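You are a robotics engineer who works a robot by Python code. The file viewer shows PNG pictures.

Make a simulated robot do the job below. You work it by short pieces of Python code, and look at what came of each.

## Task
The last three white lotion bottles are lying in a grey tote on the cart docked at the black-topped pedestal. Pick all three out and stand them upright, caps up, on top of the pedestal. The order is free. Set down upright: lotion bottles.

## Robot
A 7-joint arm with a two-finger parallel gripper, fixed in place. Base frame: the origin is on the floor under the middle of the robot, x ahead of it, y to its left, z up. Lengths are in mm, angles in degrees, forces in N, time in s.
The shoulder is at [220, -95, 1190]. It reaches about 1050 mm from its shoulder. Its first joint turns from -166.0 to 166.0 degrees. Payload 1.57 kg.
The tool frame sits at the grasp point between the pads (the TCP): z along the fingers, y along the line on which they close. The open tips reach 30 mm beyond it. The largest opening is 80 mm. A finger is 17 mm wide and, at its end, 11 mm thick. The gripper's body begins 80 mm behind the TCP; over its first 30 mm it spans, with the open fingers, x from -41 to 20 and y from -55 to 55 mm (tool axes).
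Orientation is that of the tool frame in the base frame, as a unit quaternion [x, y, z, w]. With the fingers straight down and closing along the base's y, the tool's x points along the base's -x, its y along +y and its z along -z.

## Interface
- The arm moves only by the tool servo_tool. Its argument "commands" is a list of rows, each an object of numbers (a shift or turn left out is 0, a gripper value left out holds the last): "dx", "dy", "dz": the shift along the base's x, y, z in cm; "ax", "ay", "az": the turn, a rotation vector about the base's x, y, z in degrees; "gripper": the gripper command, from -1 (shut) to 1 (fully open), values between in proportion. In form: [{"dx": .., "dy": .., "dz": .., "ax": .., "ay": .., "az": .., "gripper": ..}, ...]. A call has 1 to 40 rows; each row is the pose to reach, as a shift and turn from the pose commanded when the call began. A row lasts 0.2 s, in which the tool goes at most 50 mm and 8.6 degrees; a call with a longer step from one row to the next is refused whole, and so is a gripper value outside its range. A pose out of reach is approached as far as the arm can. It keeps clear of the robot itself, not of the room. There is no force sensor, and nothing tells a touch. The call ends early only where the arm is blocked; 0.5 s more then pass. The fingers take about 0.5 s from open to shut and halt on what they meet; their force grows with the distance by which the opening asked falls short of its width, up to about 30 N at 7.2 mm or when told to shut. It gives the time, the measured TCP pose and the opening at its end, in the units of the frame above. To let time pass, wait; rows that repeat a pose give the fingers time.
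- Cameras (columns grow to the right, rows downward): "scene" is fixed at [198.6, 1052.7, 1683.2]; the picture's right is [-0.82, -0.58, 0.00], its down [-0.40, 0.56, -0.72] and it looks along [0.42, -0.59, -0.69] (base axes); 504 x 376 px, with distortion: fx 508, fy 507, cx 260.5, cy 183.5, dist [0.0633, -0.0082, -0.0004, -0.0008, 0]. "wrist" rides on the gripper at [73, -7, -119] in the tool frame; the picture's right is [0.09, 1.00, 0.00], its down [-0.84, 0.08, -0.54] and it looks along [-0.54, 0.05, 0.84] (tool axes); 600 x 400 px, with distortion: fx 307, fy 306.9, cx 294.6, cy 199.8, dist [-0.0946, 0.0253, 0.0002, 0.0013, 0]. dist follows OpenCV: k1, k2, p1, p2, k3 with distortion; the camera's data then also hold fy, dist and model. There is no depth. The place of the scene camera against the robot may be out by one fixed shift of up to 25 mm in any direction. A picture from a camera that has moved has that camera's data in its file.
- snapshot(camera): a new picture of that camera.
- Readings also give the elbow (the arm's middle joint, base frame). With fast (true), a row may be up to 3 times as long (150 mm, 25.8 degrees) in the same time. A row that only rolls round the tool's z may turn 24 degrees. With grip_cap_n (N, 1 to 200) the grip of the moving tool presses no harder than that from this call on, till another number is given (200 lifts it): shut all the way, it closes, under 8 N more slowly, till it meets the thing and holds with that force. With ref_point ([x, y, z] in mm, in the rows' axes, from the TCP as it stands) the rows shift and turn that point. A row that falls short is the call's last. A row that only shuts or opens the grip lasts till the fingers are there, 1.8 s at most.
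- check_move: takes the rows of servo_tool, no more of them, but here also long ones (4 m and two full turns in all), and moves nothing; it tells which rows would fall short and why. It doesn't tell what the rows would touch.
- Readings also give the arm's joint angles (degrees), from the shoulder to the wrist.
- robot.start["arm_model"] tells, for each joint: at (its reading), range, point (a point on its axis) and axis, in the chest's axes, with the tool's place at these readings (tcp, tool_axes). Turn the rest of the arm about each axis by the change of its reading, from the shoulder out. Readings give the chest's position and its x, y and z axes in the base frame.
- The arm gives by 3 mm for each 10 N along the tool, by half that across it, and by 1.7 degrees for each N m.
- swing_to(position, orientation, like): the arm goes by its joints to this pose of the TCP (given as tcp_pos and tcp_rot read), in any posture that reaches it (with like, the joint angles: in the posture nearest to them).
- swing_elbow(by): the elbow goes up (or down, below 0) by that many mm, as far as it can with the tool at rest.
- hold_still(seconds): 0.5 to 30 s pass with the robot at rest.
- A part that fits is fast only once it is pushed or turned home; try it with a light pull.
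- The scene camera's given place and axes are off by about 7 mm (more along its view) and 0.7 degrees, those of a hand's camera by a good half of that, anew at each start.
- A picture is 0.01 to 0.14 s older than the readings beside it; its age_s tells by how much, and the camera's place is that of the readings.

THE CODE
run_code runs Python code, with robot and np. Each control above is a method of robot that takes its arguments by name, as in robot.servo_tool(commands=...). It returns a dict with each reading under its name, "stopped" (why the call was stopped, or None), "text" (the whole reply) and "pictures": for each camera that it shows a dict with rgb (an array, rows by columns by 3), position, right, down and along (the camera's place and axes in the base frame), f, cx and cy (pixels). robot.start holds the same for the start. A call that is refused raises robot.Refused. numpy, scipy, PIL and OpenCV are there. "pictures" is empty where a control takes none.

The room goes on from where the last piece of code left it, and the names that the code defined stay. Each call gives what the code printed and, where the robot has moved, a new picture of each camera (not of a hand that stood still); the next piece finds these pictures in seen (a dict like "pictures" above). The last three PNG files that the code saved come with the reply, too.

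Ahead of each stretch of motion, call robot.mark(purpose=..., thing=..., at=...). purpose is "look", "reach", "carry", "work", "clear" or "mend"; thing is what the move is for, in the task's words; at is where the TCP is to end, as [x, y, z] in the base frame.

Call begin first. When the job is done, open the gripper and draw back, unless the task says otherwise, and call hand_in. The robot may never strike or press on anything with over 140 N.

Request:
begin()

```text
The code runs in /workdir/runs/start0.
t: 0.0
tcp_pos: [601.3, -42.0, 894.7]
tcp_rot: [0.001, 1.0, 0.0, -0.001]
gripper_width: 79.9
joint angles: [-8.2, 39.4, 0.0, 135.2, -1.4, 6.2, 6.4]
elbow: [523.5, -51.4, 1499.5]
chest position: [220.1, -1.1, 1189.1]
chest axes: [[1.0, 0.0004, -0.001], [-0.0004, 1.0, 0.0004], [0.001, -0.0004, 1.0]]
at 0 s; pictures: scene, wrist
```

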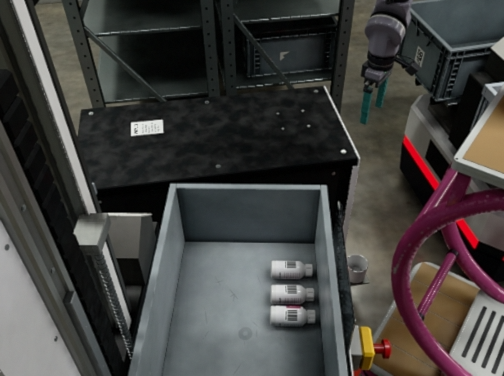

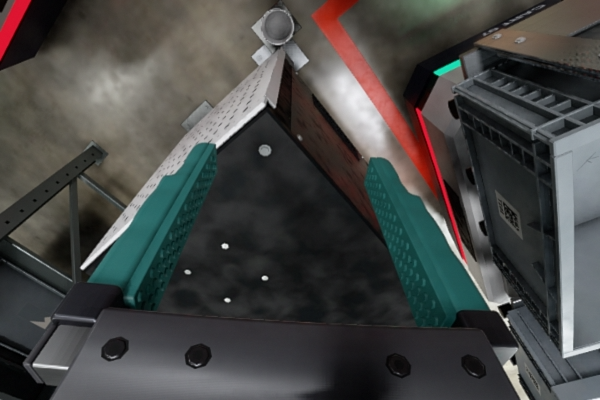

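```python
import numpy as np, cv2
from PIL import Image
s=robot.start
for k,v in s.items():
    if k!='pictures': print(k,v)
for k,p in s['pictures'].items():
    print(k,{a:b for a,b in p.items() if a!='rgb'})
Image.fromarray(s['pictures']['scene']['rgb']).resize((1512,1128),Image.BICUBIC).save('a.png')
Image.fromarray(s['pictures']['wrist']['rgb']).resize((1500,1000),Image.BICUBIC).save('b.png')
Image.fromarray(s['pictures']['scene']['rgb'][230:350,240:360]).resize((1200,1200),Image.BICUBIC).save('c.png')
```

```text
stopped None
text t: 0.0
tcp_pos: [601.3, -42.0, 894.7]
tcp_rot: [0.001, 1.0, 0.0, -0.001]
gripper_width: 79.9
joint angles: [-8.2, 39.4, 0.0, 135.2, -1.4, 6.2, 6.4]
elbow: [523.5, -51.4, 1499.5]
chest position: [220.1, -1.1, 1189.1]
chest axes: [[1.0, 0.0004, -0.001], [-0.0004, 1.0, 0.0004], [0.001, -0.0004, 1.0]]
t 0.0
tcp_pos [601.3, -42.0, 894.7]
tcp_rot [0.001, 1.0, 0.0, -0.001]
gripper_width 79.9
joint angles [-8.2, 39.4, 0.0, 135.2, -1.4, 6.2, 6.4]
elbow [523.5, -51.4, 1499.5]
chest position [220.1, -1.1, 1189.1]
chest axes [[1.0, 0.0004, -0.001], [-0.0004, 1.0, 0.0004], [0.001, -0.0004, 1.0]]
arm_model {'at': [-8.16, 39.43, -0.02, 135.24, -1.39, 6.17, 6.43], 'range': [[-164.0, 164.0], [-84.0, 118.0], [-147.0, 147.0], [2.0, 147.0], [-164.0, 164.0], [-164.0, 164.0], [-172.0, 172.0]], 'point': [[-1.0, -94.6, -149.3], [-1.2, -94.5, 0.7], [80.7, -82.7, 101.5], [302.8, -50.8, 310.9], [354.2, -43.5, 192.0], [378.6, -40.2, -68.9], [378.7, -40.3, -138.9]], 'axis': [[0.001, -0.0004, -1.0], [-0.142, 0.9899, -0.0005], [0.6279, 0.0905, 0.773], [-0.1417, 0.9899, -0.0008], [0.0931, 0.0125, -0.9956], [-0.0968, 0.8602, -0.5006], [0.001, -0.0004, -1.0]], 'slides': [False, False, False, False, False, False, False], 'tcp': [378.8, -40.3, -293.9], 'tool_axes': [[-1.0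, -0.0005, -0.001], [-0.0005, 1.0, -0.0004], [0.001, -0.0004, -1.0]]}
scene {'position': array([ 198.6, 1052.7, 1683.2]), 'right': array([-0.8178, -0.5755,  0.    ]), 'down': array([-0.3973,  0.5645, -0.7236]), 'along': array([ 0.4164, -0.5917, -0.6902]), 'f': 508.0, 'cx': 260.5, 'cy': 183.5, 'fy': 507.0, 'dist': array([ 0.0633, -0.0082, -0.0004, -0.0008,  0.    ]), 'model': 'radial', 'age_s': 0.032}
wrist {'position': array([ 528.2,  -47.4, 1013.3]), 'right': array([-9.290e-02,  9.957e-01,  4.000e-04]), 'down': array([0.8375, 0.0779, 0.5409]), 'along': array([ 0.5386,  0.0506, -0.8411]), 'f': 307.0, 'cx': 294.6, 'cy': 199.8, 'fy': 306.9, 'dist': array([-0.0946,  0.0253,  0.0002,  0.0013,  0.    ]), 'model': 'radial', 'age_s': 0.031}
at 0 s; pictures: a.png, b.png, c.png
```

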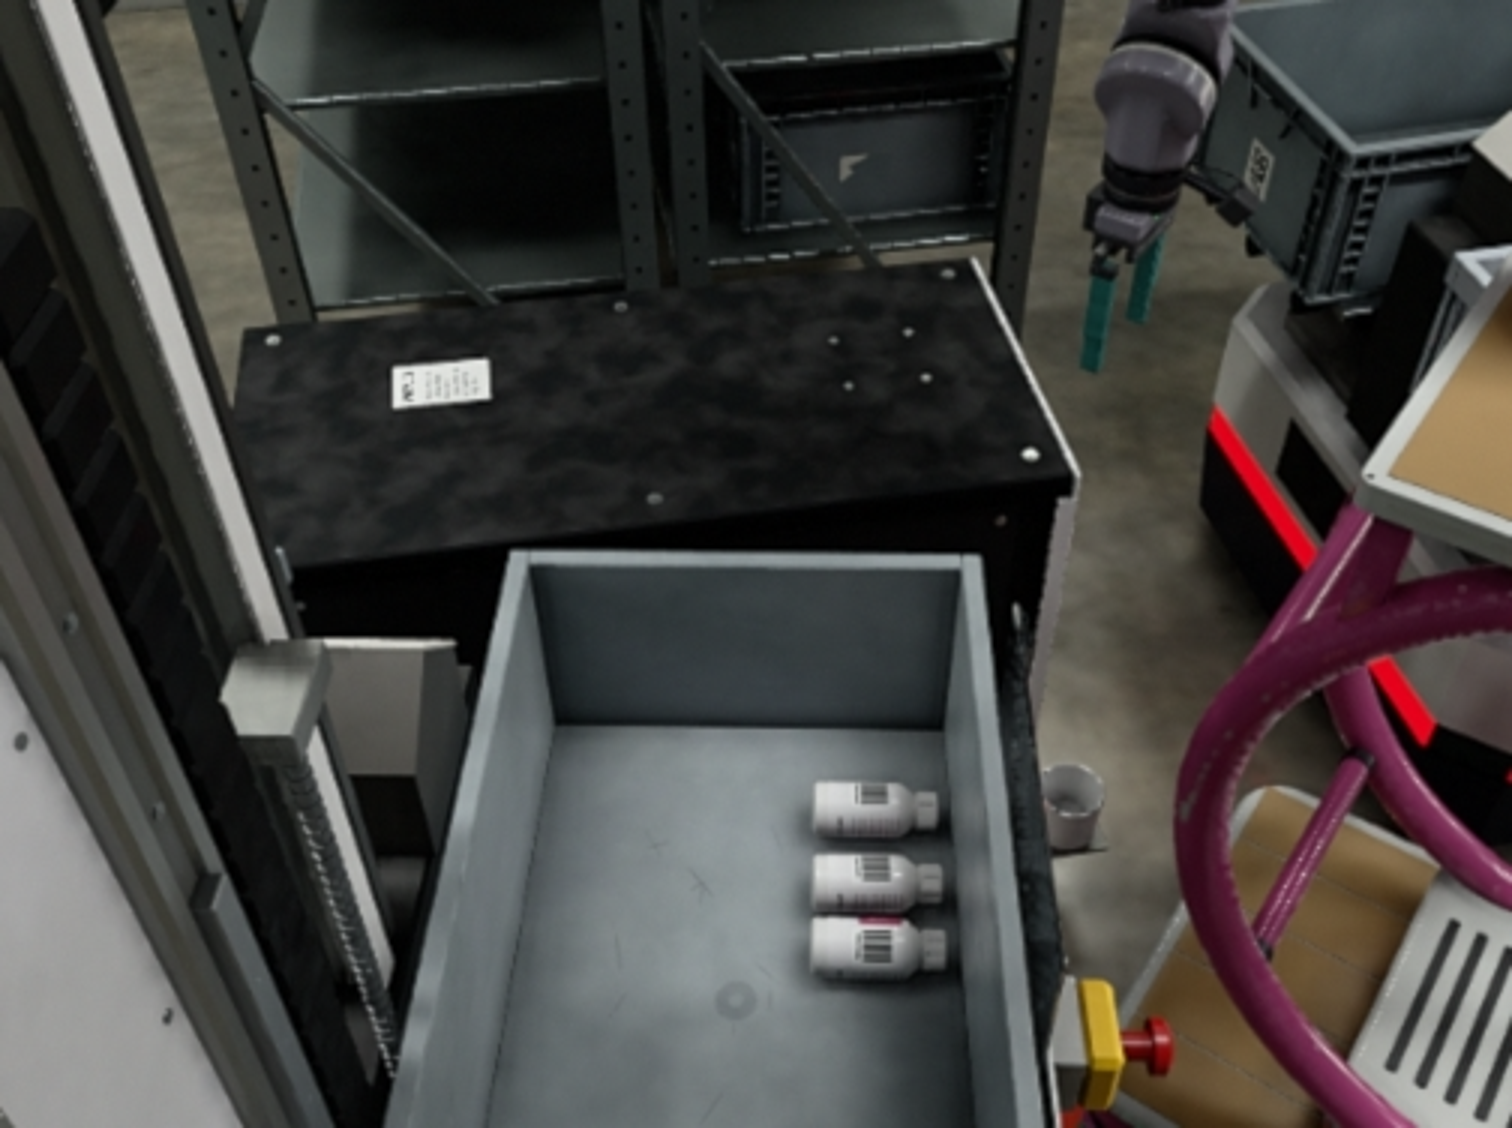

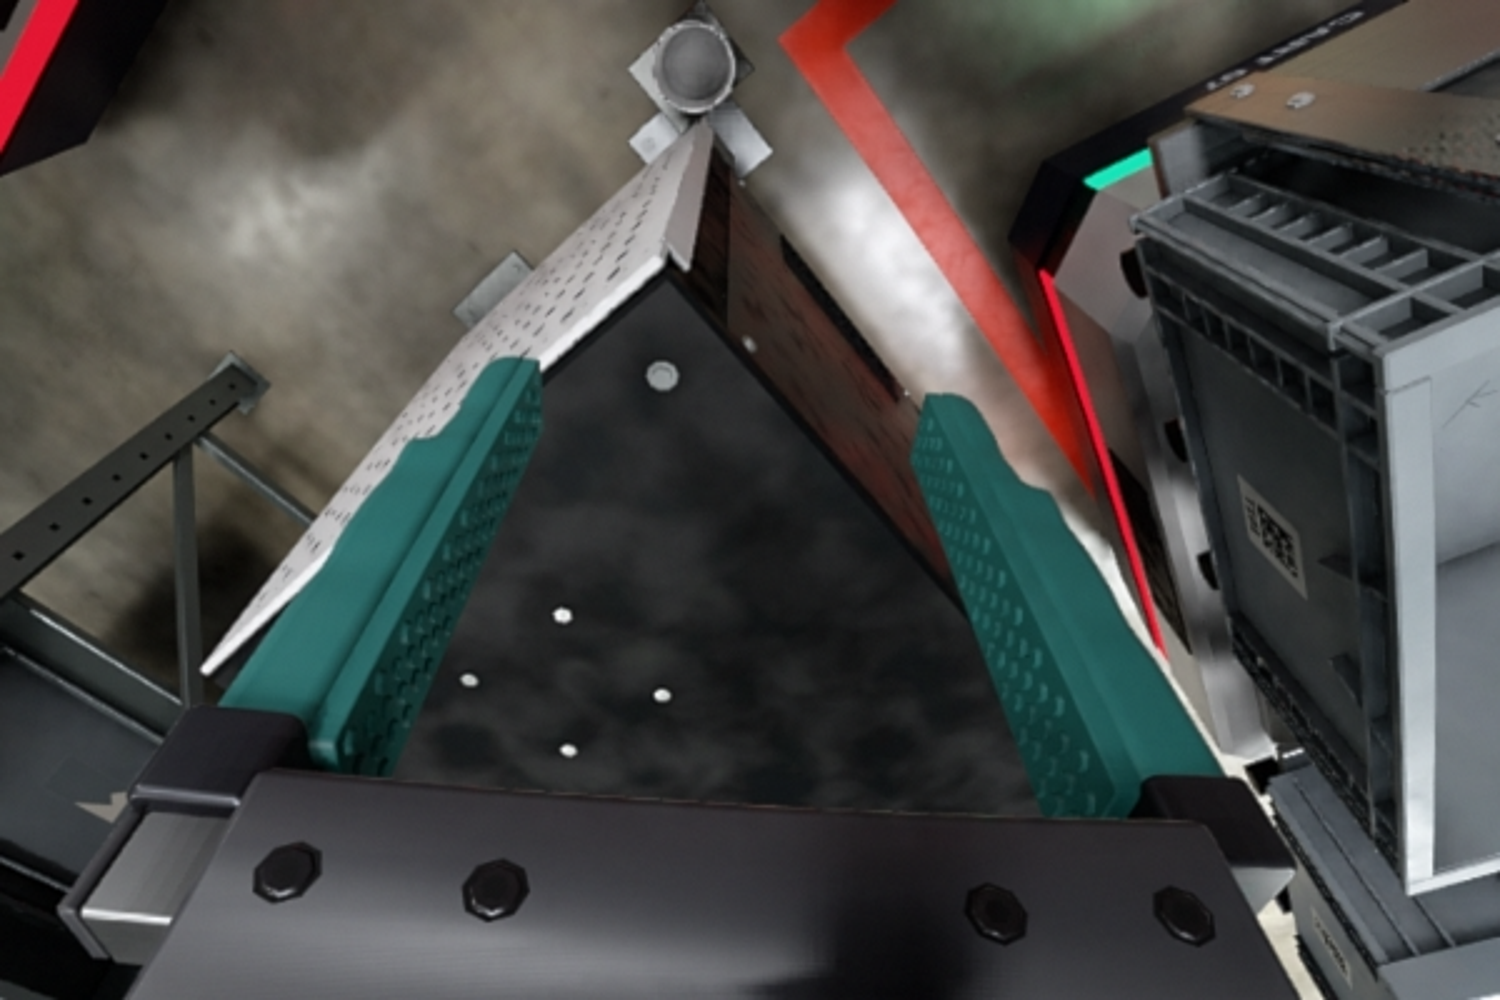

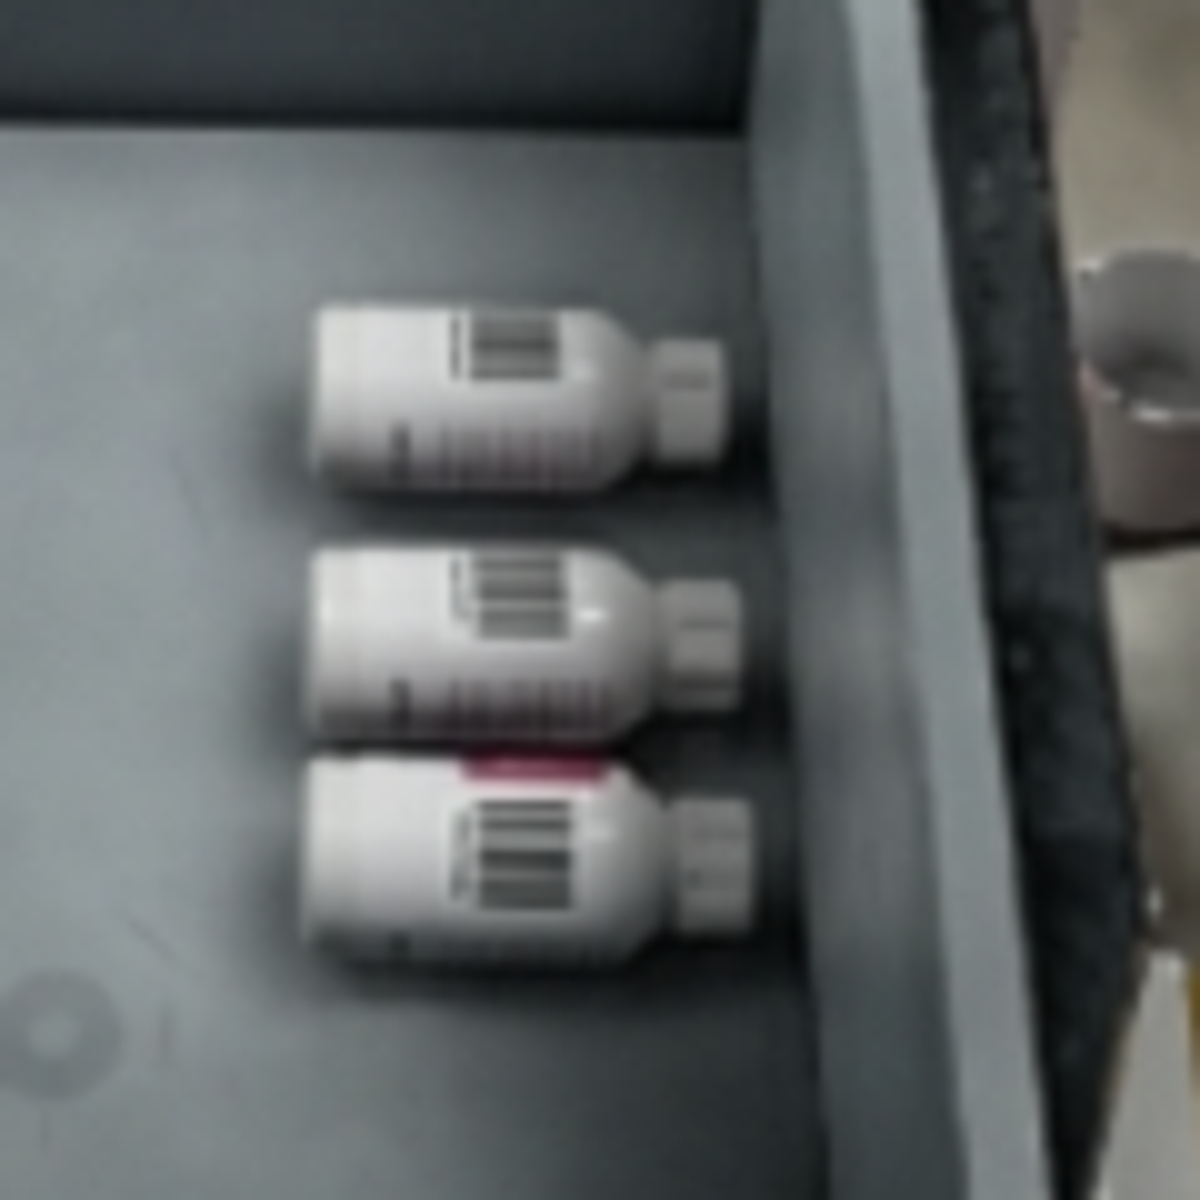

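```python
from scipy.spatial.transform import Rotation as R
def Kd(p):
    return np.array([[p['f'],0,p['cx']],[0,p.get('fy',p['f']),p['cy']],[0,0,1.]]), np.array(p['dist'],float)
def ray(p,u,v):
    K,d=Kd(p)
    x,y=cv2.undistortPointsIter(np.array([[[u,v]]],float),K,d,None,None,(3,100,1e-9))[0,0]
    r=x*np.array(p['right'])+y*np.array(p['down'])+np.array(p['along'])
    return np.array(p['position'],float), r/np.linalg.norm(r)
def onz(p,u,v,z):
    o,r=ray(p,u,v); return o+r*(z-o[2])/r[2]
def proj(p,P):
    K,d=Kd(p); P=np.atleast_2d(np.array(P,float))-p['position']
    M=np.array([p['right'],p['down'],p['along']])
    return cv2.projectPoints(P@M.T,np.zeros(3),np.zeros(3),K,d)[0][:,0]
def tri(*rays):
    A=np.zeros((3,3));b=np.zeros(3)
    for o,r in rays:
        M=np.eye(3)-np.outer(r,r);A+=M;b+=M@o
    P=np.linalg.solve(A,b)
    return P,[np.linalg.norm(np.cross(P-o,r)) for o,r in rays]
np.set_printoptions(precision=1,suppress=True)
S0=s['pictures']['scene'];W0=s['pictures']['wrist']
def sc(u,v,k): return ((u+.5)/k-.5,(v+.5)/k-.5)
pairs=[((1030,454),(662,375)),((926,377),(562,615)),((908,331),(469,680)),((848,385),(662,695)),((833,340),(568,750)),((978,556),(1385,355)),((511,551),(1410,890)),((1078,472),(665,255)),((975,258),(205,672))]
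for a,b in pairs:
    print(a,b,tri(ray(S0,*sc(*a,3)),ray(W0,*sc(*b,2.5))))
```

```text
(1030, 454) (662, 375) (array([677.4, -68.9, 680.9]), [np.float64(2.256058802644924), np.float64(2.2560588026451387)])
(926, 377) (562, 615) (array([ 833.9, -121.8,  677.7]), [np.float64(1.9173404250037969), np.float64(1.917340425003646)])
(908, 331) (469, 680) (array([ 895. , -183.2,  677.2]), [np.float64(2.0448593302311098), np.float64(2.0448593302309757)])
(848, 385) (662, 695) (array([895.2, -61.3, 677.5]), [np.float64(2.0939192574117156), np.float64(2.0939192574118244)])
(833, 340) (568, 750) (array([ 956.3, -122.8,  675.8]), [np.float64(1.4021663630448495), np.float64(1.4021663630445582)])
(978, 556) (1385, 355) (array([602.2, 184.4, 776.9]), [np.float64(2.5212286677316227), np.float64(2.5212286677315494)])
(511, 551) (1410, 890) (array([934.1, 410.5, 774.5]), [np.float64(3.5333964922516676), np.float64(3.533396492251606)])
(1078, 472) (665, 255) (array([622. , -69.5, 683.1]), [np.float64(3.7711814327834876), np.float64(3.7711814327838753)])
(975, 258) (205, 672) (array([ 911.7, -361.4,  673.7]), [np.float64(1.0610778460405894), np.float64(1.0610778460406318)])
at 0 s; pictures: none, as the robot has not moved
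```

```python
def S(u,v,z): return onz(S0,*sc(u,v,3),z)
for nm,uv in dict(oL=(511,551),oR=(978,556),iL=(530,568),iR=(961,570),iRn=(1037,1128),oRn=(1058,1128),oLn=(385,1128),iLn=(410,1128)).items(): print(nm,S(*uv,776))
for z in (540,560,570,580,590,600,620):
    print(z,S(553,727,z),S(944,730,z),S(970,1128,z),S(488,1128,z))
print('ped',[S(*uv,678) for uv in [(245,328),(972,260),(1070,478),(290,570),(440,385)]])
def C(u,v,z): return onz(S0,240+(u+.5)/10-.5,230+(v+.5)/10-.5,z)
for z in (580,600,620):
  print(z)
  for a,b in [((312,398),(728,402)),((308,645),(742,645)),((303,860),(757,866))]:
    A=C(*a,z);B=C(*b,z);print(A,B,np.linalg.norm(A-B))
```

```text
oL [937.4 409.  776. ]
oR [605.3 182.9 776. ]
iL [909.9 415.3 776. ]
iR [608.5 206.2 776. ]
iRn [323.  604.6 776. ]
oRn [312.6 597.2 776. ]
oLn [650.  833.4 776. ]
iLn [637.4 824.8 776. ]
540 [928. 402. 540.] [616.4 187.6 540. ] [397.5 518.1 540. ] [702.3 731.6 540. ]
560 [915.2 413.4 560. ] [609.1 202.8 560. ] [394.  527.4 560. ] [693.4 737.2 560. ]
570 [908.8 419.1 570. ] [605.5 210.3 570. ] [392.3 532.1 570. ] [689. 740. 570.]
580 [902.4 424.8 580. ] [601.8 217.9 580. ] [390.5 536.8 580. ] [684.6 742.8 580. ]
590 [896.1 430.5 590. ] [598.2 225.5 590. ] [388.8 541.5 590. ] [680.2 745.6 590. ]
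600 [889.7 436.1 600. ] [594.5 233.  600. ] [387.  546.1 600. ] [675.8 748.4 600. ]
620 [876.9 447.5 620. ] [587.2 248.2 620. ] [383.6 555.5 620. ] [667. 754. 620.]
ped [array([1504.3,  240.1,  678. ]), array([ 910.4, -351.1,  678. ]), array([630.5, -62.9, 678. ]), array([1167.9,  477.2,  678. ]), array([1255.3,  190.4,  678. ])]
580
[650.4 363.1 580. ] [559.  300.3 580. ] 110.85999743028631
[607.5 427.8 580. ] [517.  363.9 580. ] 110.8453604530042
[573.4 479.9 580. ] [481.3 416.9 580. ] 111.68150644271752
600
[642.2 375.6 600. ] [552.5 314.  600. ] 108.85020777418984
[600.1 439.1 600. ] [511.2 376.4 600. ] 108.83583615182584
[566.6 490.3 600. ] [476.1 428.4 600. ] 109.65682358480018
620
[634.  388.1 620. ] [546.  327.6 620. ] 106.8404181180933
[592.7 450.5 620. ] [505.4 388.8 620. ] 106.82631185064724
[559.8 500.7 620. ] [471.  439.9 620. ] 107.63214072688297
at 0 s; pictures: none, as the robot has not moved
```

```python
def rot(q): return R.from_quat(q).as_matrix()
R0=rot(s['tcp_rot']);P0=np.array(s['tcp_pos'])
k=10;x0,y0=345,0
im=cv2.resize(S0['rgb'][y0:y0+135,x0:x0+100],None,fx=k,fy=k,interpolation=cv2.INTER_CUBIC)
im=(255*(im/255.)**0.6).astype(np.uint8).copy()
def dot(im,p,P,k,x0,y0,c=(255,0,0),r=4):
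    for uv in proj(p,P):
        cv2.circle(im,(int((uv[0]-x0+.5)*k),int((uv[1]-y0+.5)*k)),r,c,-1)
T=lambda *a:P0+R0@np.array(a,float)
dot(im,S0,[T(0,0,z) for z in (30,0,-80,-110,-155,-200,-250,-300)],k,x0,y0)
dot(im,S0,[T(73,-7,-119)],k,x0,y0,(0,255,0))
dot(im,S0,[T(x,y,30) for x in(-8.5,8.5) for y in (-51,-40,40,51)],k,x0,y0,(255,255,0),3)
dot(im,S0,[T(x,y,z) for x in(-41,20) for y in (-55,55) for z in (-80,-110)],k,x0,y0,(0,255,255),3)
Image.fromarray(im).save('a.png')
print('rack foot',onz(W0,*sc(235,380,2.5),0))
print('stripe',[onz(W0,*sc(*uv,2.5),z) for uv in [(0,150),(90,0)] for z in (100,200,300)])
print('stripe s',[S(*uv,z) for uv in [(1215,415),(1430,740)] for z in (100,200,300)])
print('rack upright',[S(*uv,z) for uv in [(1000,330),(1040,0)] for z in (200,400,600,800)])
print('cup',tri(ray(S0,*sc(1073,787,3)),ray(W0,*sc(695,65,2.5))))
Image.fromarray((255*(cv2.resize(S0['rgb'][60:376,330:504],None,fx=4,fy=4,interpolation=cv2.INTER_CUBIC)/255.)**0.6).astype(np.uint8)).save('b.png')
```

```text
rack foot [1034.9 -748.4    0. ]
stripe [array([ 707.6, -898. ,  100. ]), array([ 688. , -804.8,  200. ]), array([ 668.3, -711.7,  300. ]), array([ 548.8, -735.3,  100. ]), array([ 546.5, -660. ,  200. ]), array([ 544.3, -584.7,  300. ])]
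stripe s [array([ 757.6, -983.5,  100. ]), array([ 722.3, -854.9,  200. ]), array([ 687. , -726.3,  300. ]), array([ 247.2, -500.9,  100. ]), array([ 244.1, -402.8,  200. ]), array([ 241. , -304.6,  300. ])]
rack upright [array([1105.2, -862.8,  200. ]), array([ 983. , -604.5,  400. ]), array([ 860.7, -346.2,  600. ]), array([738.5, -87.9, 800. ]), array([ 1653.2, -2016.8,   200. ]), array([ 1457. , -1602.9,   400. ]), array([ 1260.9, -1189. ,   600. ]), array([1064.7, -775.1,  800. ])]
cup (array([567.2, -83.7, 199.3]), [np.float64(0.9828508488440174), np.float64(0.9828508488441138)])
at 0 s; pictures: a.png, b.png
```

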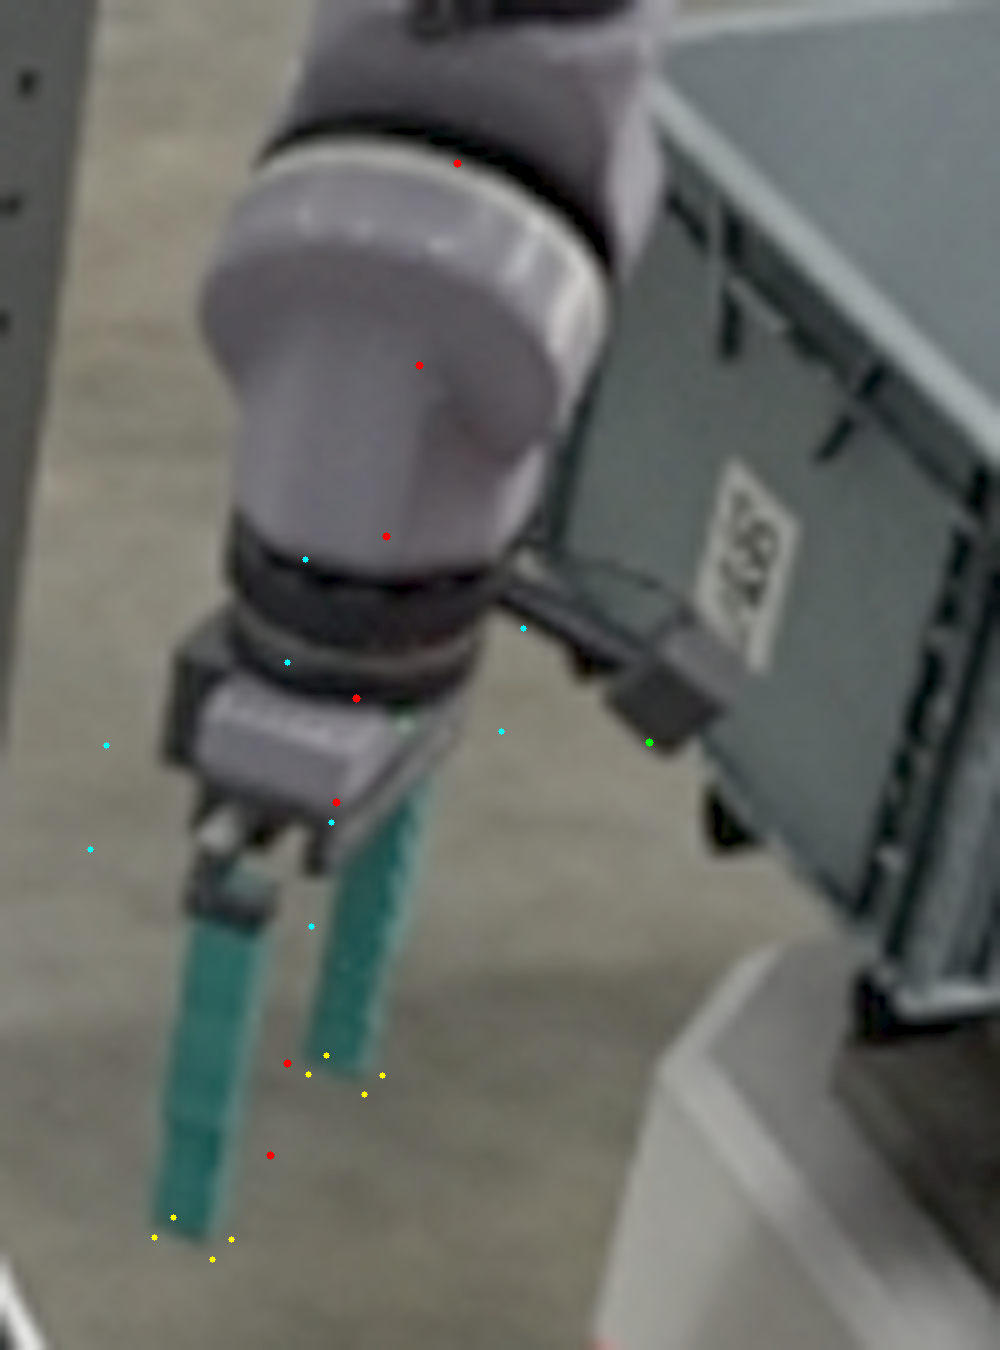

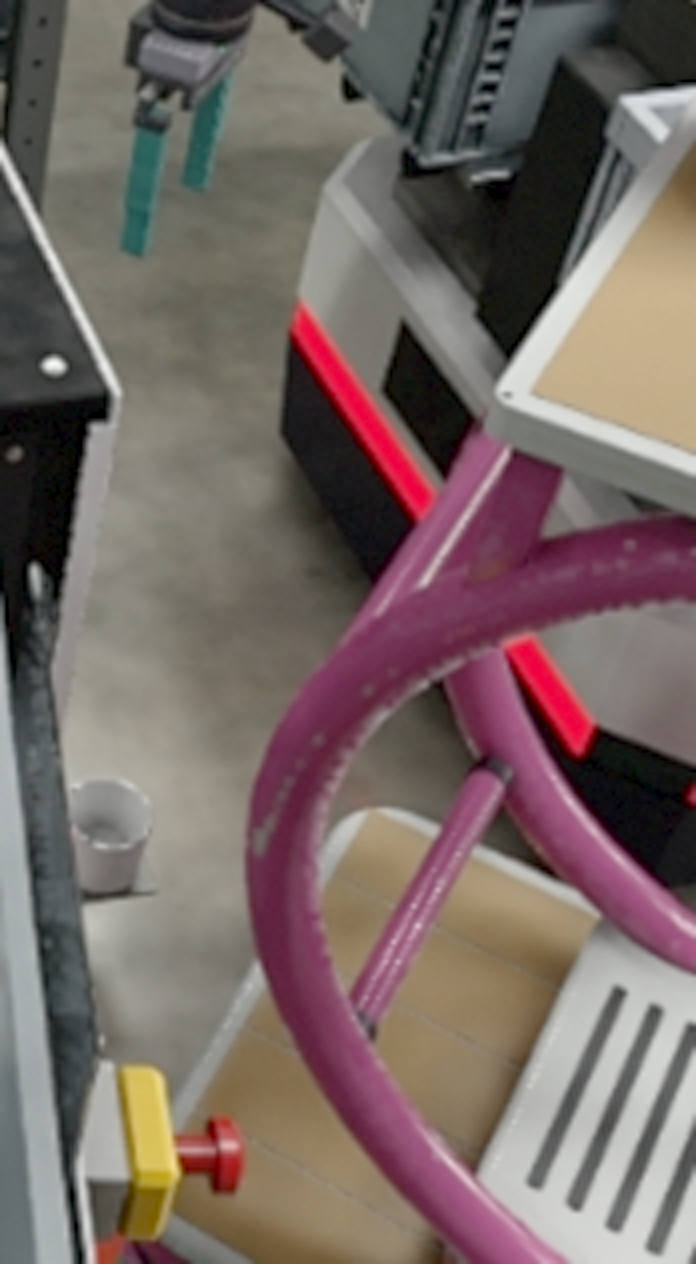

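```python
from scipy.optimize import least_squares
am=s['arm_model'];CH=np.array(s['chest position']);CA=np.array(s['chest axes']).T
PT=np.array(am['point']);AX=np.array(am['axis']);AX/=np.linalg.norm(AX,axis=1)[:,None]
Q0=np.array(am['at']);RNG=np.array(am['range'])
def fk(q,pts=False):
    Rr=np.eye(3);t=np.zeros(3);J=[]
    for i in range(7):
        J.append(CH+CA@(Rr@PT[i]+t))
        Ri=R.from_rotvec(AX[i]*np.radians(q[i]-Q0[i])).as_matrix()
        t=Rr@(PT[i]-Ri@PT[i])+t;Rr=Rr@Ri
    P=CH+CA@(Rr@np.array(am['tcp'])+t);M=CA@Rr@np.array(am['tool_axes']).T
    return (P,M,np.array(J)) if pts else (P,M)
def ik(P,M,q0,w=0.02,qref=None):
    qref=q0 if qref is None else qref
    def f(q):
        p,m=fk(q)
        return np.r_[p-P,R.from_matrix(m@M.T).as_rotvec()*300,w*(q-qref)]
    r=least_squares(f,np.clip(q0,RNG[:,0]+.01,RNG[:,1]-.01),bounds=(RNG[:,0],RNG[:,1]))
    return r.x,np.linalg.norm(r.fun[:6])
def frame(z,x):
    z=np.array(z,float);z/=np.linalg.norm(z);x=np.array(x,float);x-=z*(x@z);x/=np.linalg.norm(x)
    return np.array([x,np.cross(z,x),z]).T
U=np.array([.824,.566,0]);V=np.array([-.566,.824,0]);Z=np.array([0,0,1.])
Mg=frame(-Z,U)
rng=np.random.default_rng(0)
def sols(P,M,n=25):
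    out=[]
    for i in range(n):
        q0=rng.uniform(RNG[:,0],RNG[:,1]);q0[2]*=.2;q0[0]*=.3;q0[1]=40;q0[3]=100
        qr=q0.copy();qr[2]=0
        def f(q):
            p,m=fk(q)
            return np.r_[p-P,R.from_matrix(m@M.T).as_rotvec()*300,.1*q[2]]
        r=least_squares(f,q0,bounds=(RNG[:,0],RNG[:,1]))
        if np.linalg.norm(r.fun[:6])<1 and not any(np.abs(r.x-o).max()<5 for o in out): out.append(r.x)
    return out
for nm,P,M in [('g1',[610,345,600],Mg),('g3',[535,462,600],Mg)]+[('p%d'%a,[790,-130,728],frame([np.cos(np.radians(a)),np.sin(np.radians(a)),0],-Z)) for a in (45,25)]+[('pB',[760,-30,728],frame([.707,-.707,0],-Z))]:
    print(nm)
    for q in sols(np.array(P,float),M): print('  ',q,fk(q,True)[2][3],fk(q,True)[2][5])
```

```text
g1
   [-53.   86.1  -6.7  77.   16.5  21.  172. ] [ 485.2  250.1 1179.3] [609.9 345.1 825. ]
   [ -48.4   85.8    0.    77.    -5.    19.9 -171.1] [ 508.6  230.8 1181.1] [609.9 345.1 825. ]
   [ -50.6   85.9   -3.3   77.  -164.   -20.2   10.6] [ 497.4  240.4 1180.7] [610. 345. 825.]
   [-43.9  86.1   6.5  77.  164.  -21.   35.5] [ 530.1  210.4 1179.4] [610. 345. 825.]
g3
   [-54.1  90.1  10.9  64.4 164.  -32.   49.5] [ 467.1  261.1 1149.3] [535. 462. 825.]
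   [-71.4  91.3 -19.3  64.4  31.5  35.4 172. ] [ 369.4  311.2 1141.2] [534.9 462.  825. ]
   [ -62.5   89.5   -3.6   64.4 -164.   -30.4   28.4] [ 421.7  289.1 1152.7] [535. 462. 825.]
   [ -60.4   89.5    0.    64.4   -7.7   30.3 -161.7] [ 433.4  282.8 1153.1] [534.8 462.  825. ]
p45
   [  25.2   94.6    0.    87.7  -34.3 -110.6   33.7] [ 608.1 -278.5 1114.6] [ 630.9 -289.1  728. ]
   [ 25.2  94.6  -0.   87.7  74.  110.6 142. ] [ 608.1 -278.5 1114.6] [ 631.  -289.2  728. ]
p25
   [ 19.5  94.7  -0.   97.3  92.8 122.1 129.4] [ 624.2 -238.7 1113.3] [ 586.1 -225.2  728. ]
   [  19.5   94.7    0.    97.3   -2.9 -122.1   33.7] [ 624.2 -238.6 1113.3] [ 586.1 -225.1  728. ]
pB
   [ -30.4   94.5    0.    89.6  111.5 -110.9   40. ] [ 589.6  122.5 1115.2] [600.9 129.1 728. ]
   [ -30.4   94.5   -0.    89.6 -140.5  110.9  148. ] [ 589.7  122.4 1115.3] [600.8 129.  728. ]
   [ -7.   99.6  24.4  89.6 164.  152.5 107.2] [ 636.1  -27.1 1080.8] [600.8 129.  728. ]
at 0 s; pictures: none, as the robot has not moved
```

```python
def Rv(ax,deg): return R.from_rotvec(np.array(ax,float)/np.linalg.norm(ax)*np.radians(deg)).as_matrix()
def grasp_M(roll,tilt=0,Uu=U):
    Vv=np.cross(Z,Uu)
    z=-Z*np.cos(np.radians(roll))+Vv*np.sin(np.radians(roll))
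    z2=z*np.cos(np.radians(tilt))+Uu*np.sin(np.radians(tilt))
    return frame(z2,Uu)
def row(P,M,Pc,Mc,g=None):
    d=(np.array(P)-Pc)/10;a=np.degrees(R.from_matrix(M@Mc.T).as_rotvec())
    r=dict(dx=d[0],dy=d[1],dz=d[2],ax=a[0],ay=a[1],az=a[2])
    if g is not None:r['gripper']=g
    return {k:float(v) for k,v in r.items()}
def ik3(P,M,q0,j3=0):
    def f(q):
        p,m=fk(q)
        return np.r_[p-P,R.from_matrix(m@M.T).as_rotvec()*300,.3*(q[2]-j3)]
    r=least_squares(f,q0);return r.x
for P in ([610,345,600],[610,345,850],[535,462,600],[535,462,850]):
  for roll in (0,6,10):
    for j3 in (0,-10):
      print(P,roll,j3,ik3(np.array(P,float),grasp_M(roll),np.array([-53,86,-6.7,77,30,21,160.]),j3))
N=np.array([.707,.707,0]);E=np.array([.707,-.707,0]);COR=np.array([630,-63,0.])
Mp=frame(N,-Z)
Pp=COR+300*E+52*N+Z*728
qa=ik3(np.array([610,345,850.]),grasp_M(6),np.array([-53,86,-6.7,77,30,21,160.]),0)
qb=ik3(Pp+Z*100,Mp,np.array([25,94,0,87,74,110,142.]),0)
print(qa,qb)
poses=[]
for t in np.linspace(0,1,7)[1:]:
    poses.append((P0+(np.array([610,345,850])-P0)*t,Rv(U,6*t)@Rv(Z,-145.5*t)@R0))
poses+= [(np.array([610,360,600.]),grasp_M(6)),(np.array([610,345,850.]),grasp_M(6))]
for t in np.linspace(0,1,11)[1:]:
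    p,m=fk(qa+(qb-qa)*t);poses.append((p,m));print(p,m[:,2],m[:,0])
poses.append((Pp,Mp))
r=robot.check_move(commands=[row(p,m,P0,R0) for p,m in poses]);print(r['text'])
```

```text
[610, 345, 600] 0 0 [-48.4  85.8  -0.   77.   -5.   19.9 188.9]
[610, 345, 600] 0 -10 [-55.3  86.4 -10.   77.   25.9  22.4 164.5]
[610, 345, 600] 6 0 [-46.2  85.7   0.   78.   16.8  18.8 166.3]
[610, 345, 600] 6 -10 [-53.1  86.3 -10.   78.   43.4  24.1 144.8]
[610, 345, 600] 10 0 [-44.7  85.8   0.   78.3  30.4  19.8 151.2]
[610, 345, 600] 10 -10 [-51.7  86.4 -10.   78.3  52.2  26.6 133.8]
[610, 345, 850] 0 0 [-48.4  55.6   0.   98.   -7.8  30.6 186.2]
[610, 345, 850] 0 -10 [-55.6  56.1 -10.   98.   10.1  31.9 171.2]
[610, 345, 850] 6 0 [-46.2  55.3  -0.   99.    6.6  29.1 171.7]
[610, 345, 850] 6 -10 [-53.5  55.9 -10.   99.   23.4  32.1 156.9]
[610, 345, 850] 10 0 [-44.7  55.4  -0.   99.5  16.2  29.2 161.3]
[610, 345, 850] 10 -10 [-52.   55.9 -10.   99.5  31.5  33.4 147.5]
[535, 462, 600] 0 0 [-60.4  89.5  -0.   64.4  -7.7  30.3 198.3]
[535, 462, 600] 0 -10 [-66.2  90.  -10.   64.4  14.1  31.7 183.8]
[535, 462, 600] 6 0 [-58.5  88.8  -0.   66.9   7.8  26.1 184.2]
[535, 462, 600] 6 -10 [-64.5  89.3 -10.   66.9  30.   29.5 168.4]
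[535, 462, 600] 10 0 [-57.2  88.6  -0.   68.1  19.8  24.7 172.3]
[535, 462, 600] 10 -10 [-63.3  89.2 -10.   68.1  40.6  29.6 157.3]
[535, 462, 850] 0 0 [-60.4  59.6  -0.   87.1 -10.   38.7 196. ]
[535, 462, 850] 0 -10 [-67.   60.1 -10.   87.1   5.3  39.7 184.4]
[535, 462, 850] 6 0 [-58.5  58.9  -0.   89.2   2.2  34.7 185.7]
[535, 462, 850] 6 -10 [-65.2  59.4 -10.   89.2  17.6  37.1 173.2]
[535, 462, 850] 10 0 [-57.2  58.6  -0.   90.5  11.2  32.9 177.2]
[535, 462, 850] 10 -10 [-64.   59.1 -10.   90.5  26.2  36.5 164.7]
[-46.2  55.3  -0.   99.    6.6  29.1 171.7] [ 31.1  85.2   0.   78.3  70.7 104.  163.4]
[638.1 294.3 830.7] [-0.2  0.1 -1. ] [ 0.9  0.3 -0.1]
[661.2 249.6 816.4] [-0.3  0.2 -0.9] [ 1.   0.1 -0.3]
[684.  209.9 806.9] [-0.4  0.3 -0.9] [ 0.9 -0.2 -0.4]
[710.  172.3 802. ] [-0.4  0.5 -0.8] [ 0.7 -0.3 -0.6]
[741.  132.3 801.2] [-0.3  0.7 -0.7] [ 0.6 -0.4 -0.7]
[776.3  85.1 803.7] [-0.2  0.8 -0.6] [ 0.4 -0.5 -0.8]
[813.2  26.4 808.7] [ 0.   0.9 -0.4] [ 0.2 -0.4 -0.9]
[846.7 -47.  815.1] [ 0.2  0.9 -0.3] [ 0.1 -0.3 -1. ]
[ 870.8 -135.8  821.9] [ 0.5  0.9 -0.1] [-0.  -0.2 -1. ]
[ 878.9 -238.3  828. ] [ 0.7  0.7 -0. ] [ 0.  0. -1.]
every row is in reach
at 0 s; pictures: scene, wrist
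```

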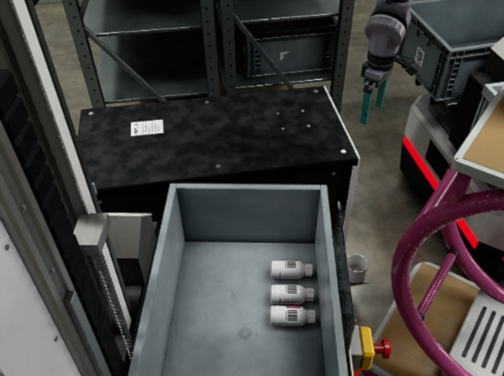

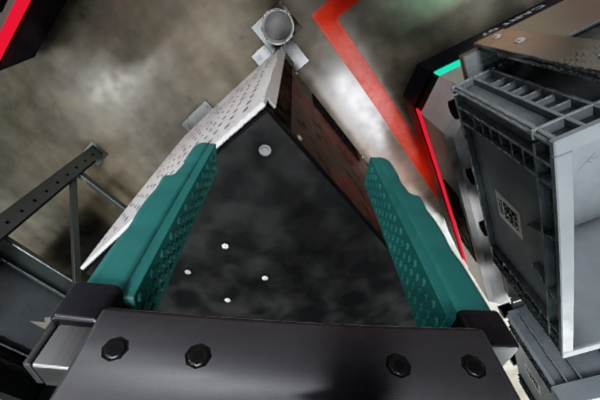

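```python
for P in ([610,345,600],[610,345,850],[535,462,600],[535,462,850]):
  for roll in (0,6,10):
      print(P,roll,ik3(np.array(P,float),grasp_M(roll),np.array([-53,86,-3,77,-160,-21,10.]),0))
for roll in (0,6,10):
  poses=[]
  G=np.array([535,462,600.]);Mg=grasp_M(roll);H=G-Mg[:,2]*240
  for t in np.linspace(0,1,7)[1:]:
    poses.append((P0+(H-P0)*t,Rv(U,roll*t)@Rv(Z,-145.5*t)@R0))
  poses+=[(G,Mg),(H,Mg)]
  for t in np.linspace(0,1,11)[1:]:
    p,m=fk(qa+(qb-qa)*t);poses.append((p+Z*40,m))
  poses.append((Pp,Mp))
  print(roll,robot.check_move(commands=[row(p,m,P0,R0) for p,m in poses])['text'])
```

```text
[610, 345, 600] 0 [ -48.4   85.8    0.    77.  -175.   -19.9   18.9]
[610, 345, 600] 6 [ -46.1   85.7    0.    78.  -153.8  -18.8   -4.2]
[610, 345, 600] 10 [ -44.6   85.8   -0.    78.3 -139.6  -19.8  -18.9]
[610, 345, 850] 0 [ -48.4   55.6   -0.    98.  -172.2  -30.6   21.7]
[610, 345, 850] 6 [ -46.2   55.3    0.    99.  -158.6  -29.     6.4]
[610, 345, 850] 10 [ -44.6   55.4    0.    99.5 -148.9  -29.2   -3.9]
[535, 462, 600] 0 [ -60.4   89.5    0.    64.4 -172.3  -30.3   33.7]
[535, 462, 600] 6 [ -58.5   88.8   -0.    66.9 -159.   -26.1   17.4]
[535, 462, 600] 10 [ -57.2   88.6   -0.    68.1 -147.7  -24.7    4.8]
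[535, 462, 850] 0 [ -60.4   59.6   -0.    87.1 -170.   -38.7   35.9]
[535, 462, 850] 6 [ -58.5   58.9    0.    89.2 -160.1  -34.7   23.4]
[535, 462, 850] 10 [ -57.2   58.6   -0.    90.5 -151.9  -32.9   14. ]
0 every row is in reach
6 every row is in reach
10 every row is in reach
at 0 s; pictures: scene, wrist
```

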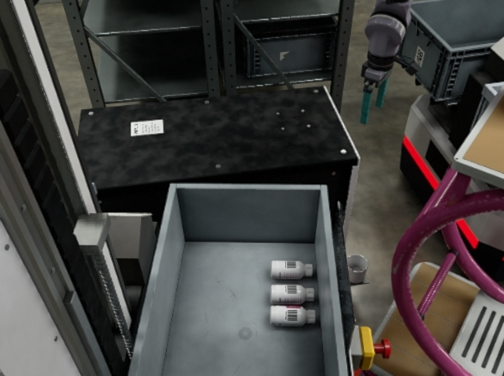

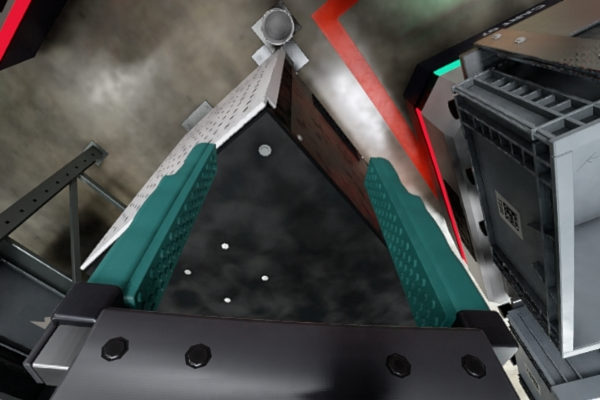

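```python
ROLL=8
Mg=grasp_M(ROLL);A1=np.array([609,344.5,591]);H1=A1-Mg[:,2]*255
qh=ik3(H1,Mg,np.array([-45,55,0,99,-150,-29,0.]),0);print(H1,qh)
for t in np.linspace(0,1,11):
    p,m=fk(Q0+(qh-Q0)*t);print(p,m[:,2]*10,m[:,0]*10)
```

```text
[629.1 315.3 843.5] [ -42.    55.6   -0.   100.3 -153.2  -28.1   -3.3]
[598.6 -41.1 894.8] [  0.   0. -10.] [-10.  -0.  -0.]
[634.8 -13.3 889.5] [  0.9   0.1 -10. ] [-9.3 -3.6 -0.8]
[665.7  24.7 885.9] [ 1.6  0.5 -9.9] [-7.2 -6.7 -1.5]
[687.8  70.4 883.2] [ 2.   1.2 -9.7] [-4.2 -8.9 -1.9]
[699.1 120.1 880.8] [ 2.1  1.9 -9.6] [-0.5 -9.8 -2.1]
[699.2 169.4 877.8] [ 1.8  2.6 -9.5] [ 3.2 -9.3 -2. ]
[689.7 214.4 873.5] [ 1.2  3.1 -9.4] [ 6.5 -7.5 -1.6]
[673.8 251.9 867.6] [ 0.5  3.2 -9.5] [ 8.8 -4.6 -1.1]
[655.5 280.7 860.1] [-0.2  2.9 -9.6] [ 9.9 -1.2 -0.6]
[639.4 301.1 851.7] [-0.7  2.1 -9.7] [ 9.7  2.4 -0.2]
[629.1 315.3 843.5] [-0.8  1.1 -9.9] [ 8.2  5.7 -0. ]
at 0 s; pictures: none, as the robot has not moved
```

```python
robot.mark(purpose="reach",thing="first lotion bottle",at=[float(x) for x in A1-Mg[:,2]*10])
r=robot.swing_to(position=H1.tolist(),orientation=R.from_matrix(Mg).as_quat().tolist(),like=qh.tolist())
print(r['text'])
Pc,Mc=H1.copy(),Mg.copy()
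```

```text
t: 4.5
tcp_pos: [629.6, 315.4, 843.6]
tcp_rot: [0.952, 0.297, -0.02, -0.067]
gripper_width: 79.9
joint angles: [-43.8, 55.3, -2.4, 100.9, -148.4, -28.4, -7.2]
elbow: [496.8, 166.8, 1404.5]
chest position: [220.3, 0.8, 1189.7]
chest axes: [[1.0, 0.0, -0.001], [0.0, 1.0, -0.0004], [0.001, 0.0004, 1.0]]
at 5 s; pictures: scene, wrist
```

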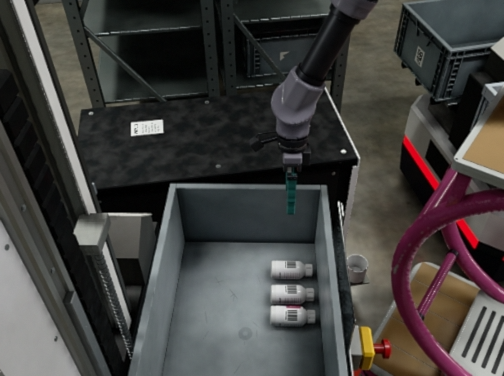

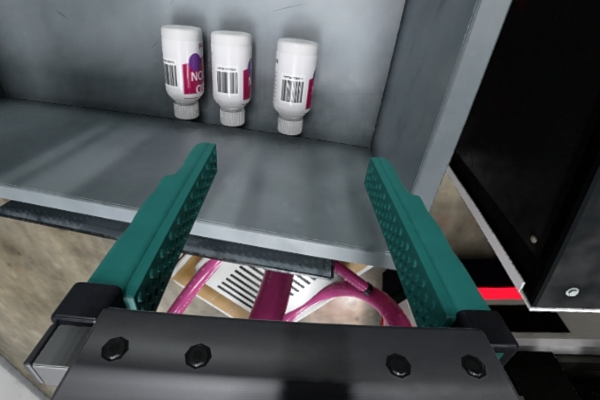

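```python
W1=seen['wrist'];S1=seen['scene']
def crop(p,x0,y0,w,h,k,g=1.0):
    im=cv2.resize(p['rgb'][y0:y0+h,x0:x0+w],None,fx=k,fy=k,interpolation=cv2.INTER_CUBIC)
    return (255*(im/255.)**g).astype(np.uint8).copy()
Image.fromarray(crop(W1,140,10,260,160,6)).save('a.png')
Image.fromarray(crop(S1,220,60,140,170,7,.6)).save('b.png')
print({a:b for a,b in W1.items() if a!='rgb'})
```

```text
{'position': array([697.1, 347.4, 963.4]), 'right': array([ 0.6, -0.8, -0.1]), 'down': array([-0.6, -0.6,  0.5]), 'along': array([-0.5, -0.3, -0.8]), 'f': 307.0, 'cx': 294.6, 'cy': 199.8, 'fy': 306.9, 'dist': array([-0.1,  0. ,  0. ,  0. ,  0. ]), 'model': 'radial', 'age_s': 0.055}
at 5 s; pictures: a.png, b.png
```

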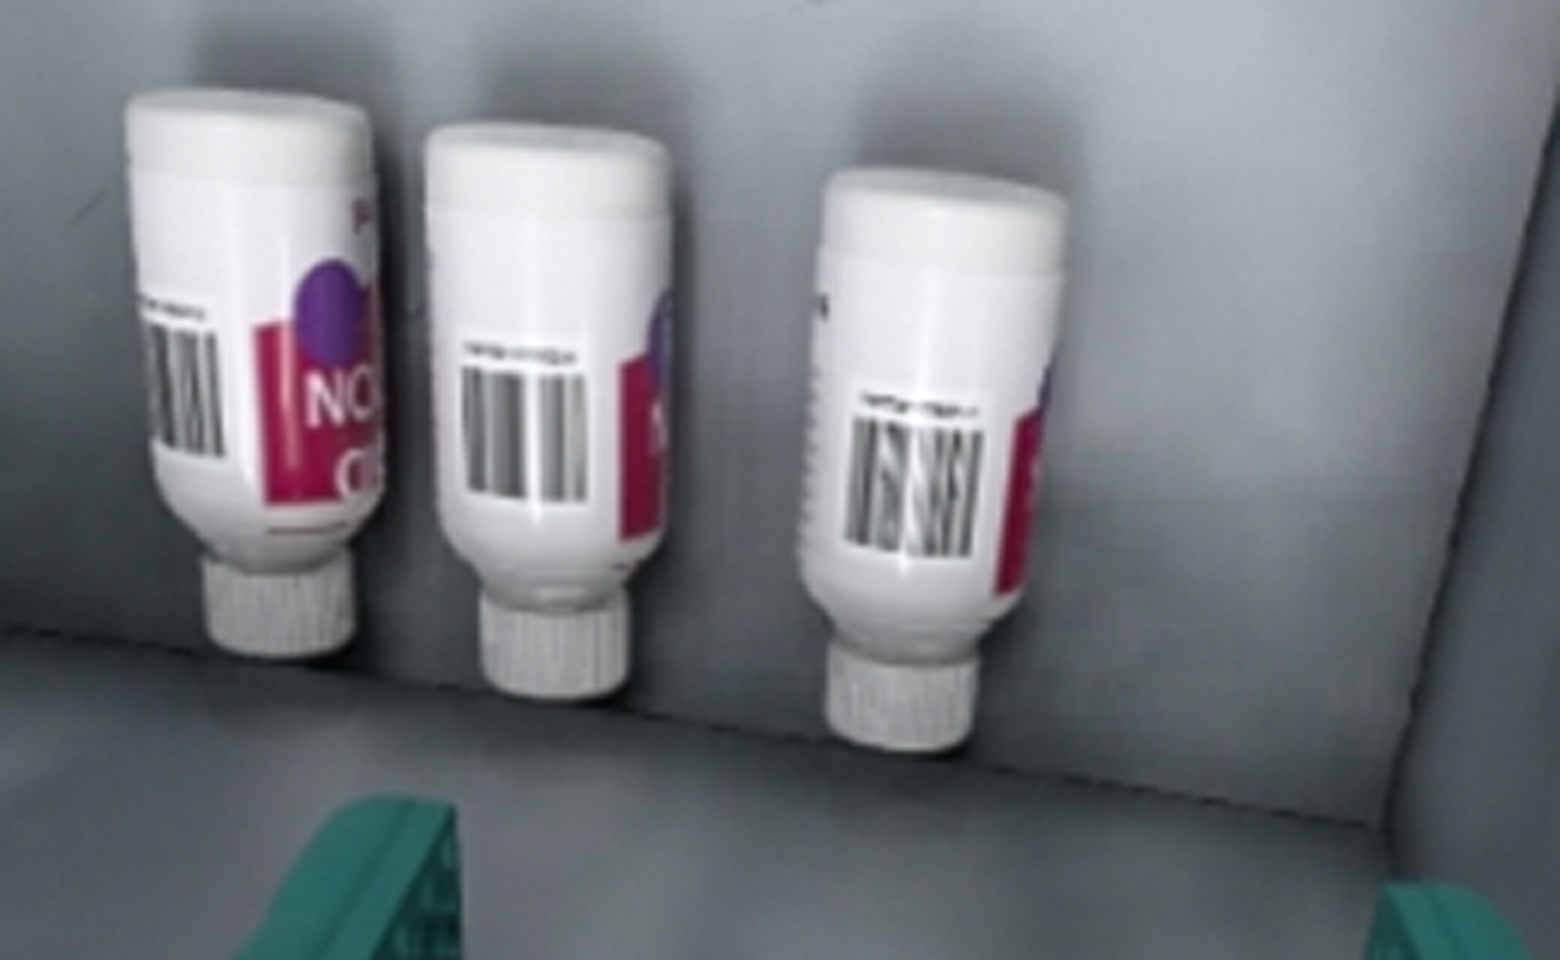

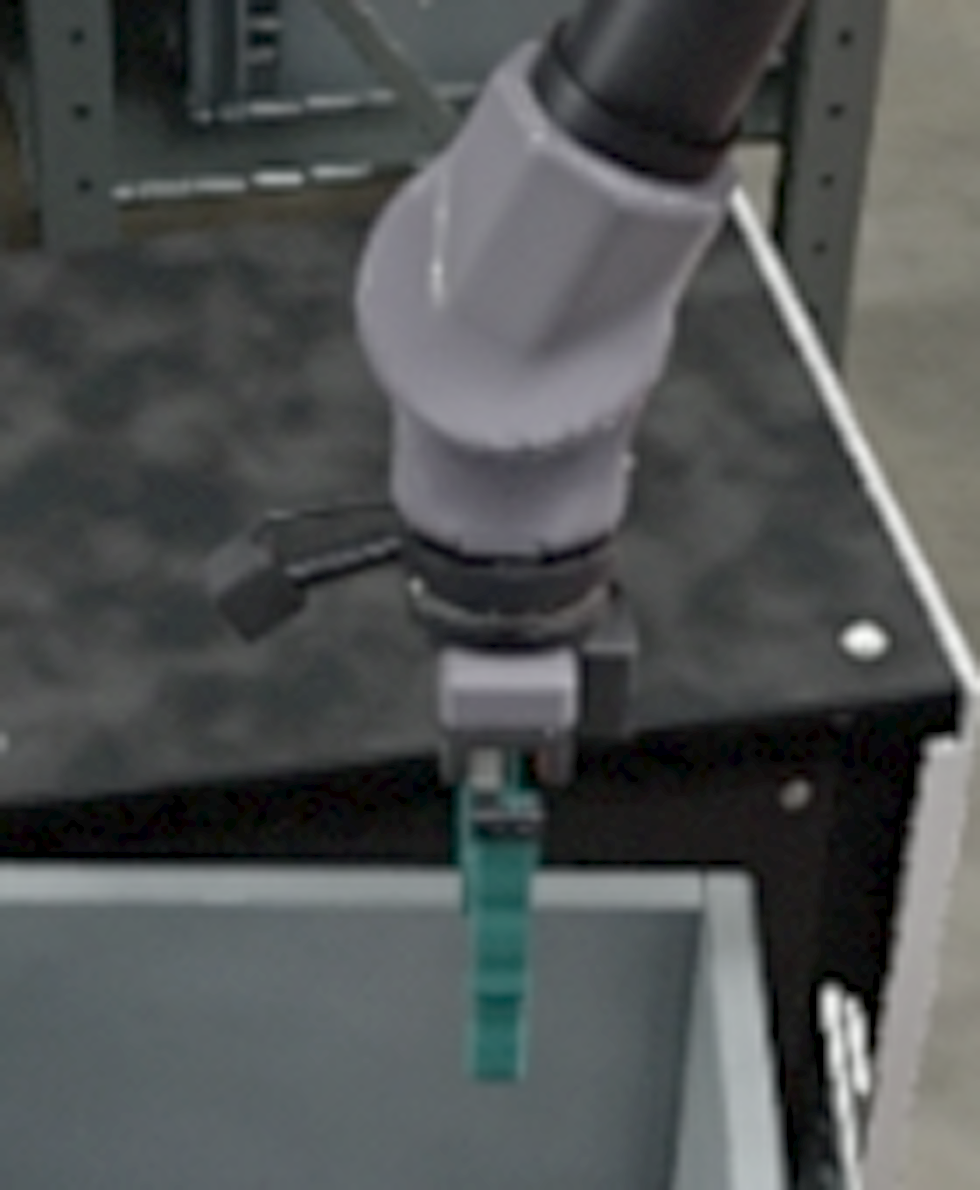

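```python
def w1(u,v): return (140+(u+.5)/6-.5,10+(v+.5)/6-.5)
def c0(u,v): return (240+(u+.5)/10-.5,230+(v+.5)/10-.5)
O=np.array([608.5,206.2,0])
def uvz(P): d=np.array(P)-O; return np.array([d@U,d@V,d[2]])
for a,b in [((855,418),(470,381)),((845,543),(560,381)),((462,368),(478,640)),((470,495),(570,640)),((216,333),(478,800)),((225,457),(572,800)),((1385,828),(745,133))]:
    P,e=tri(ray(W1,*w1(*a)),ray(S0,*c0(*b)));print(P,uvz(P),np.round(e,1))
Pm=np.array(r['tcp_pos']);Mm=rot(r['tcp_rot'])
im=crop(W1,170,120,260,140,6)
for y in (-40,40,-51,51):
  for x in (-8.5,8.5):
    for z in (30,0): dot(im,W1,[Pm+Mm@np.array([x,y,z])],6,170,120,(255,0,0) if z else (255,255,0),3)
Image.fromarray(im).save('a.png')
im=crop(S1,220,60,140,170,7,.6)
dot(im,S1,[Pm+Mm@np.array(a) for a in [(x,y,30) for x in(-8.5,8.5) for y in (-51,-40,40,51)]+[(73,-7,-119),(100,-7,-130),(0,0,-225)]],7,220,60,r=3)
Image.fromarray(im).save('b.png')
```

```text
[606.4 354.7 612.1] [ 82.3 123.6 612.1] [0.5 0.5]
[587.1 341.6 612.6] [ 59.  123.6 612.6] [0.5 0.5]
[562.7 418.4 609.1] [ 82.4 200.8 609.1] [0.3 0.3]
[543.7 404.4 608.7] [ 58.8 200.  608.7] [1. 1.]
[537.1 459.3 613. ] [ 84.4 249.  613. ] [0.2 0.2]
[518.1 446.3 613.7] [ 61.4 249.  613.7] [0.2 0.2]
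[606.4 210.2 569.9] [  0.5   4.4 569.9] [0.1 0.1]
at 5 s; pictures: a.png, b.png
```

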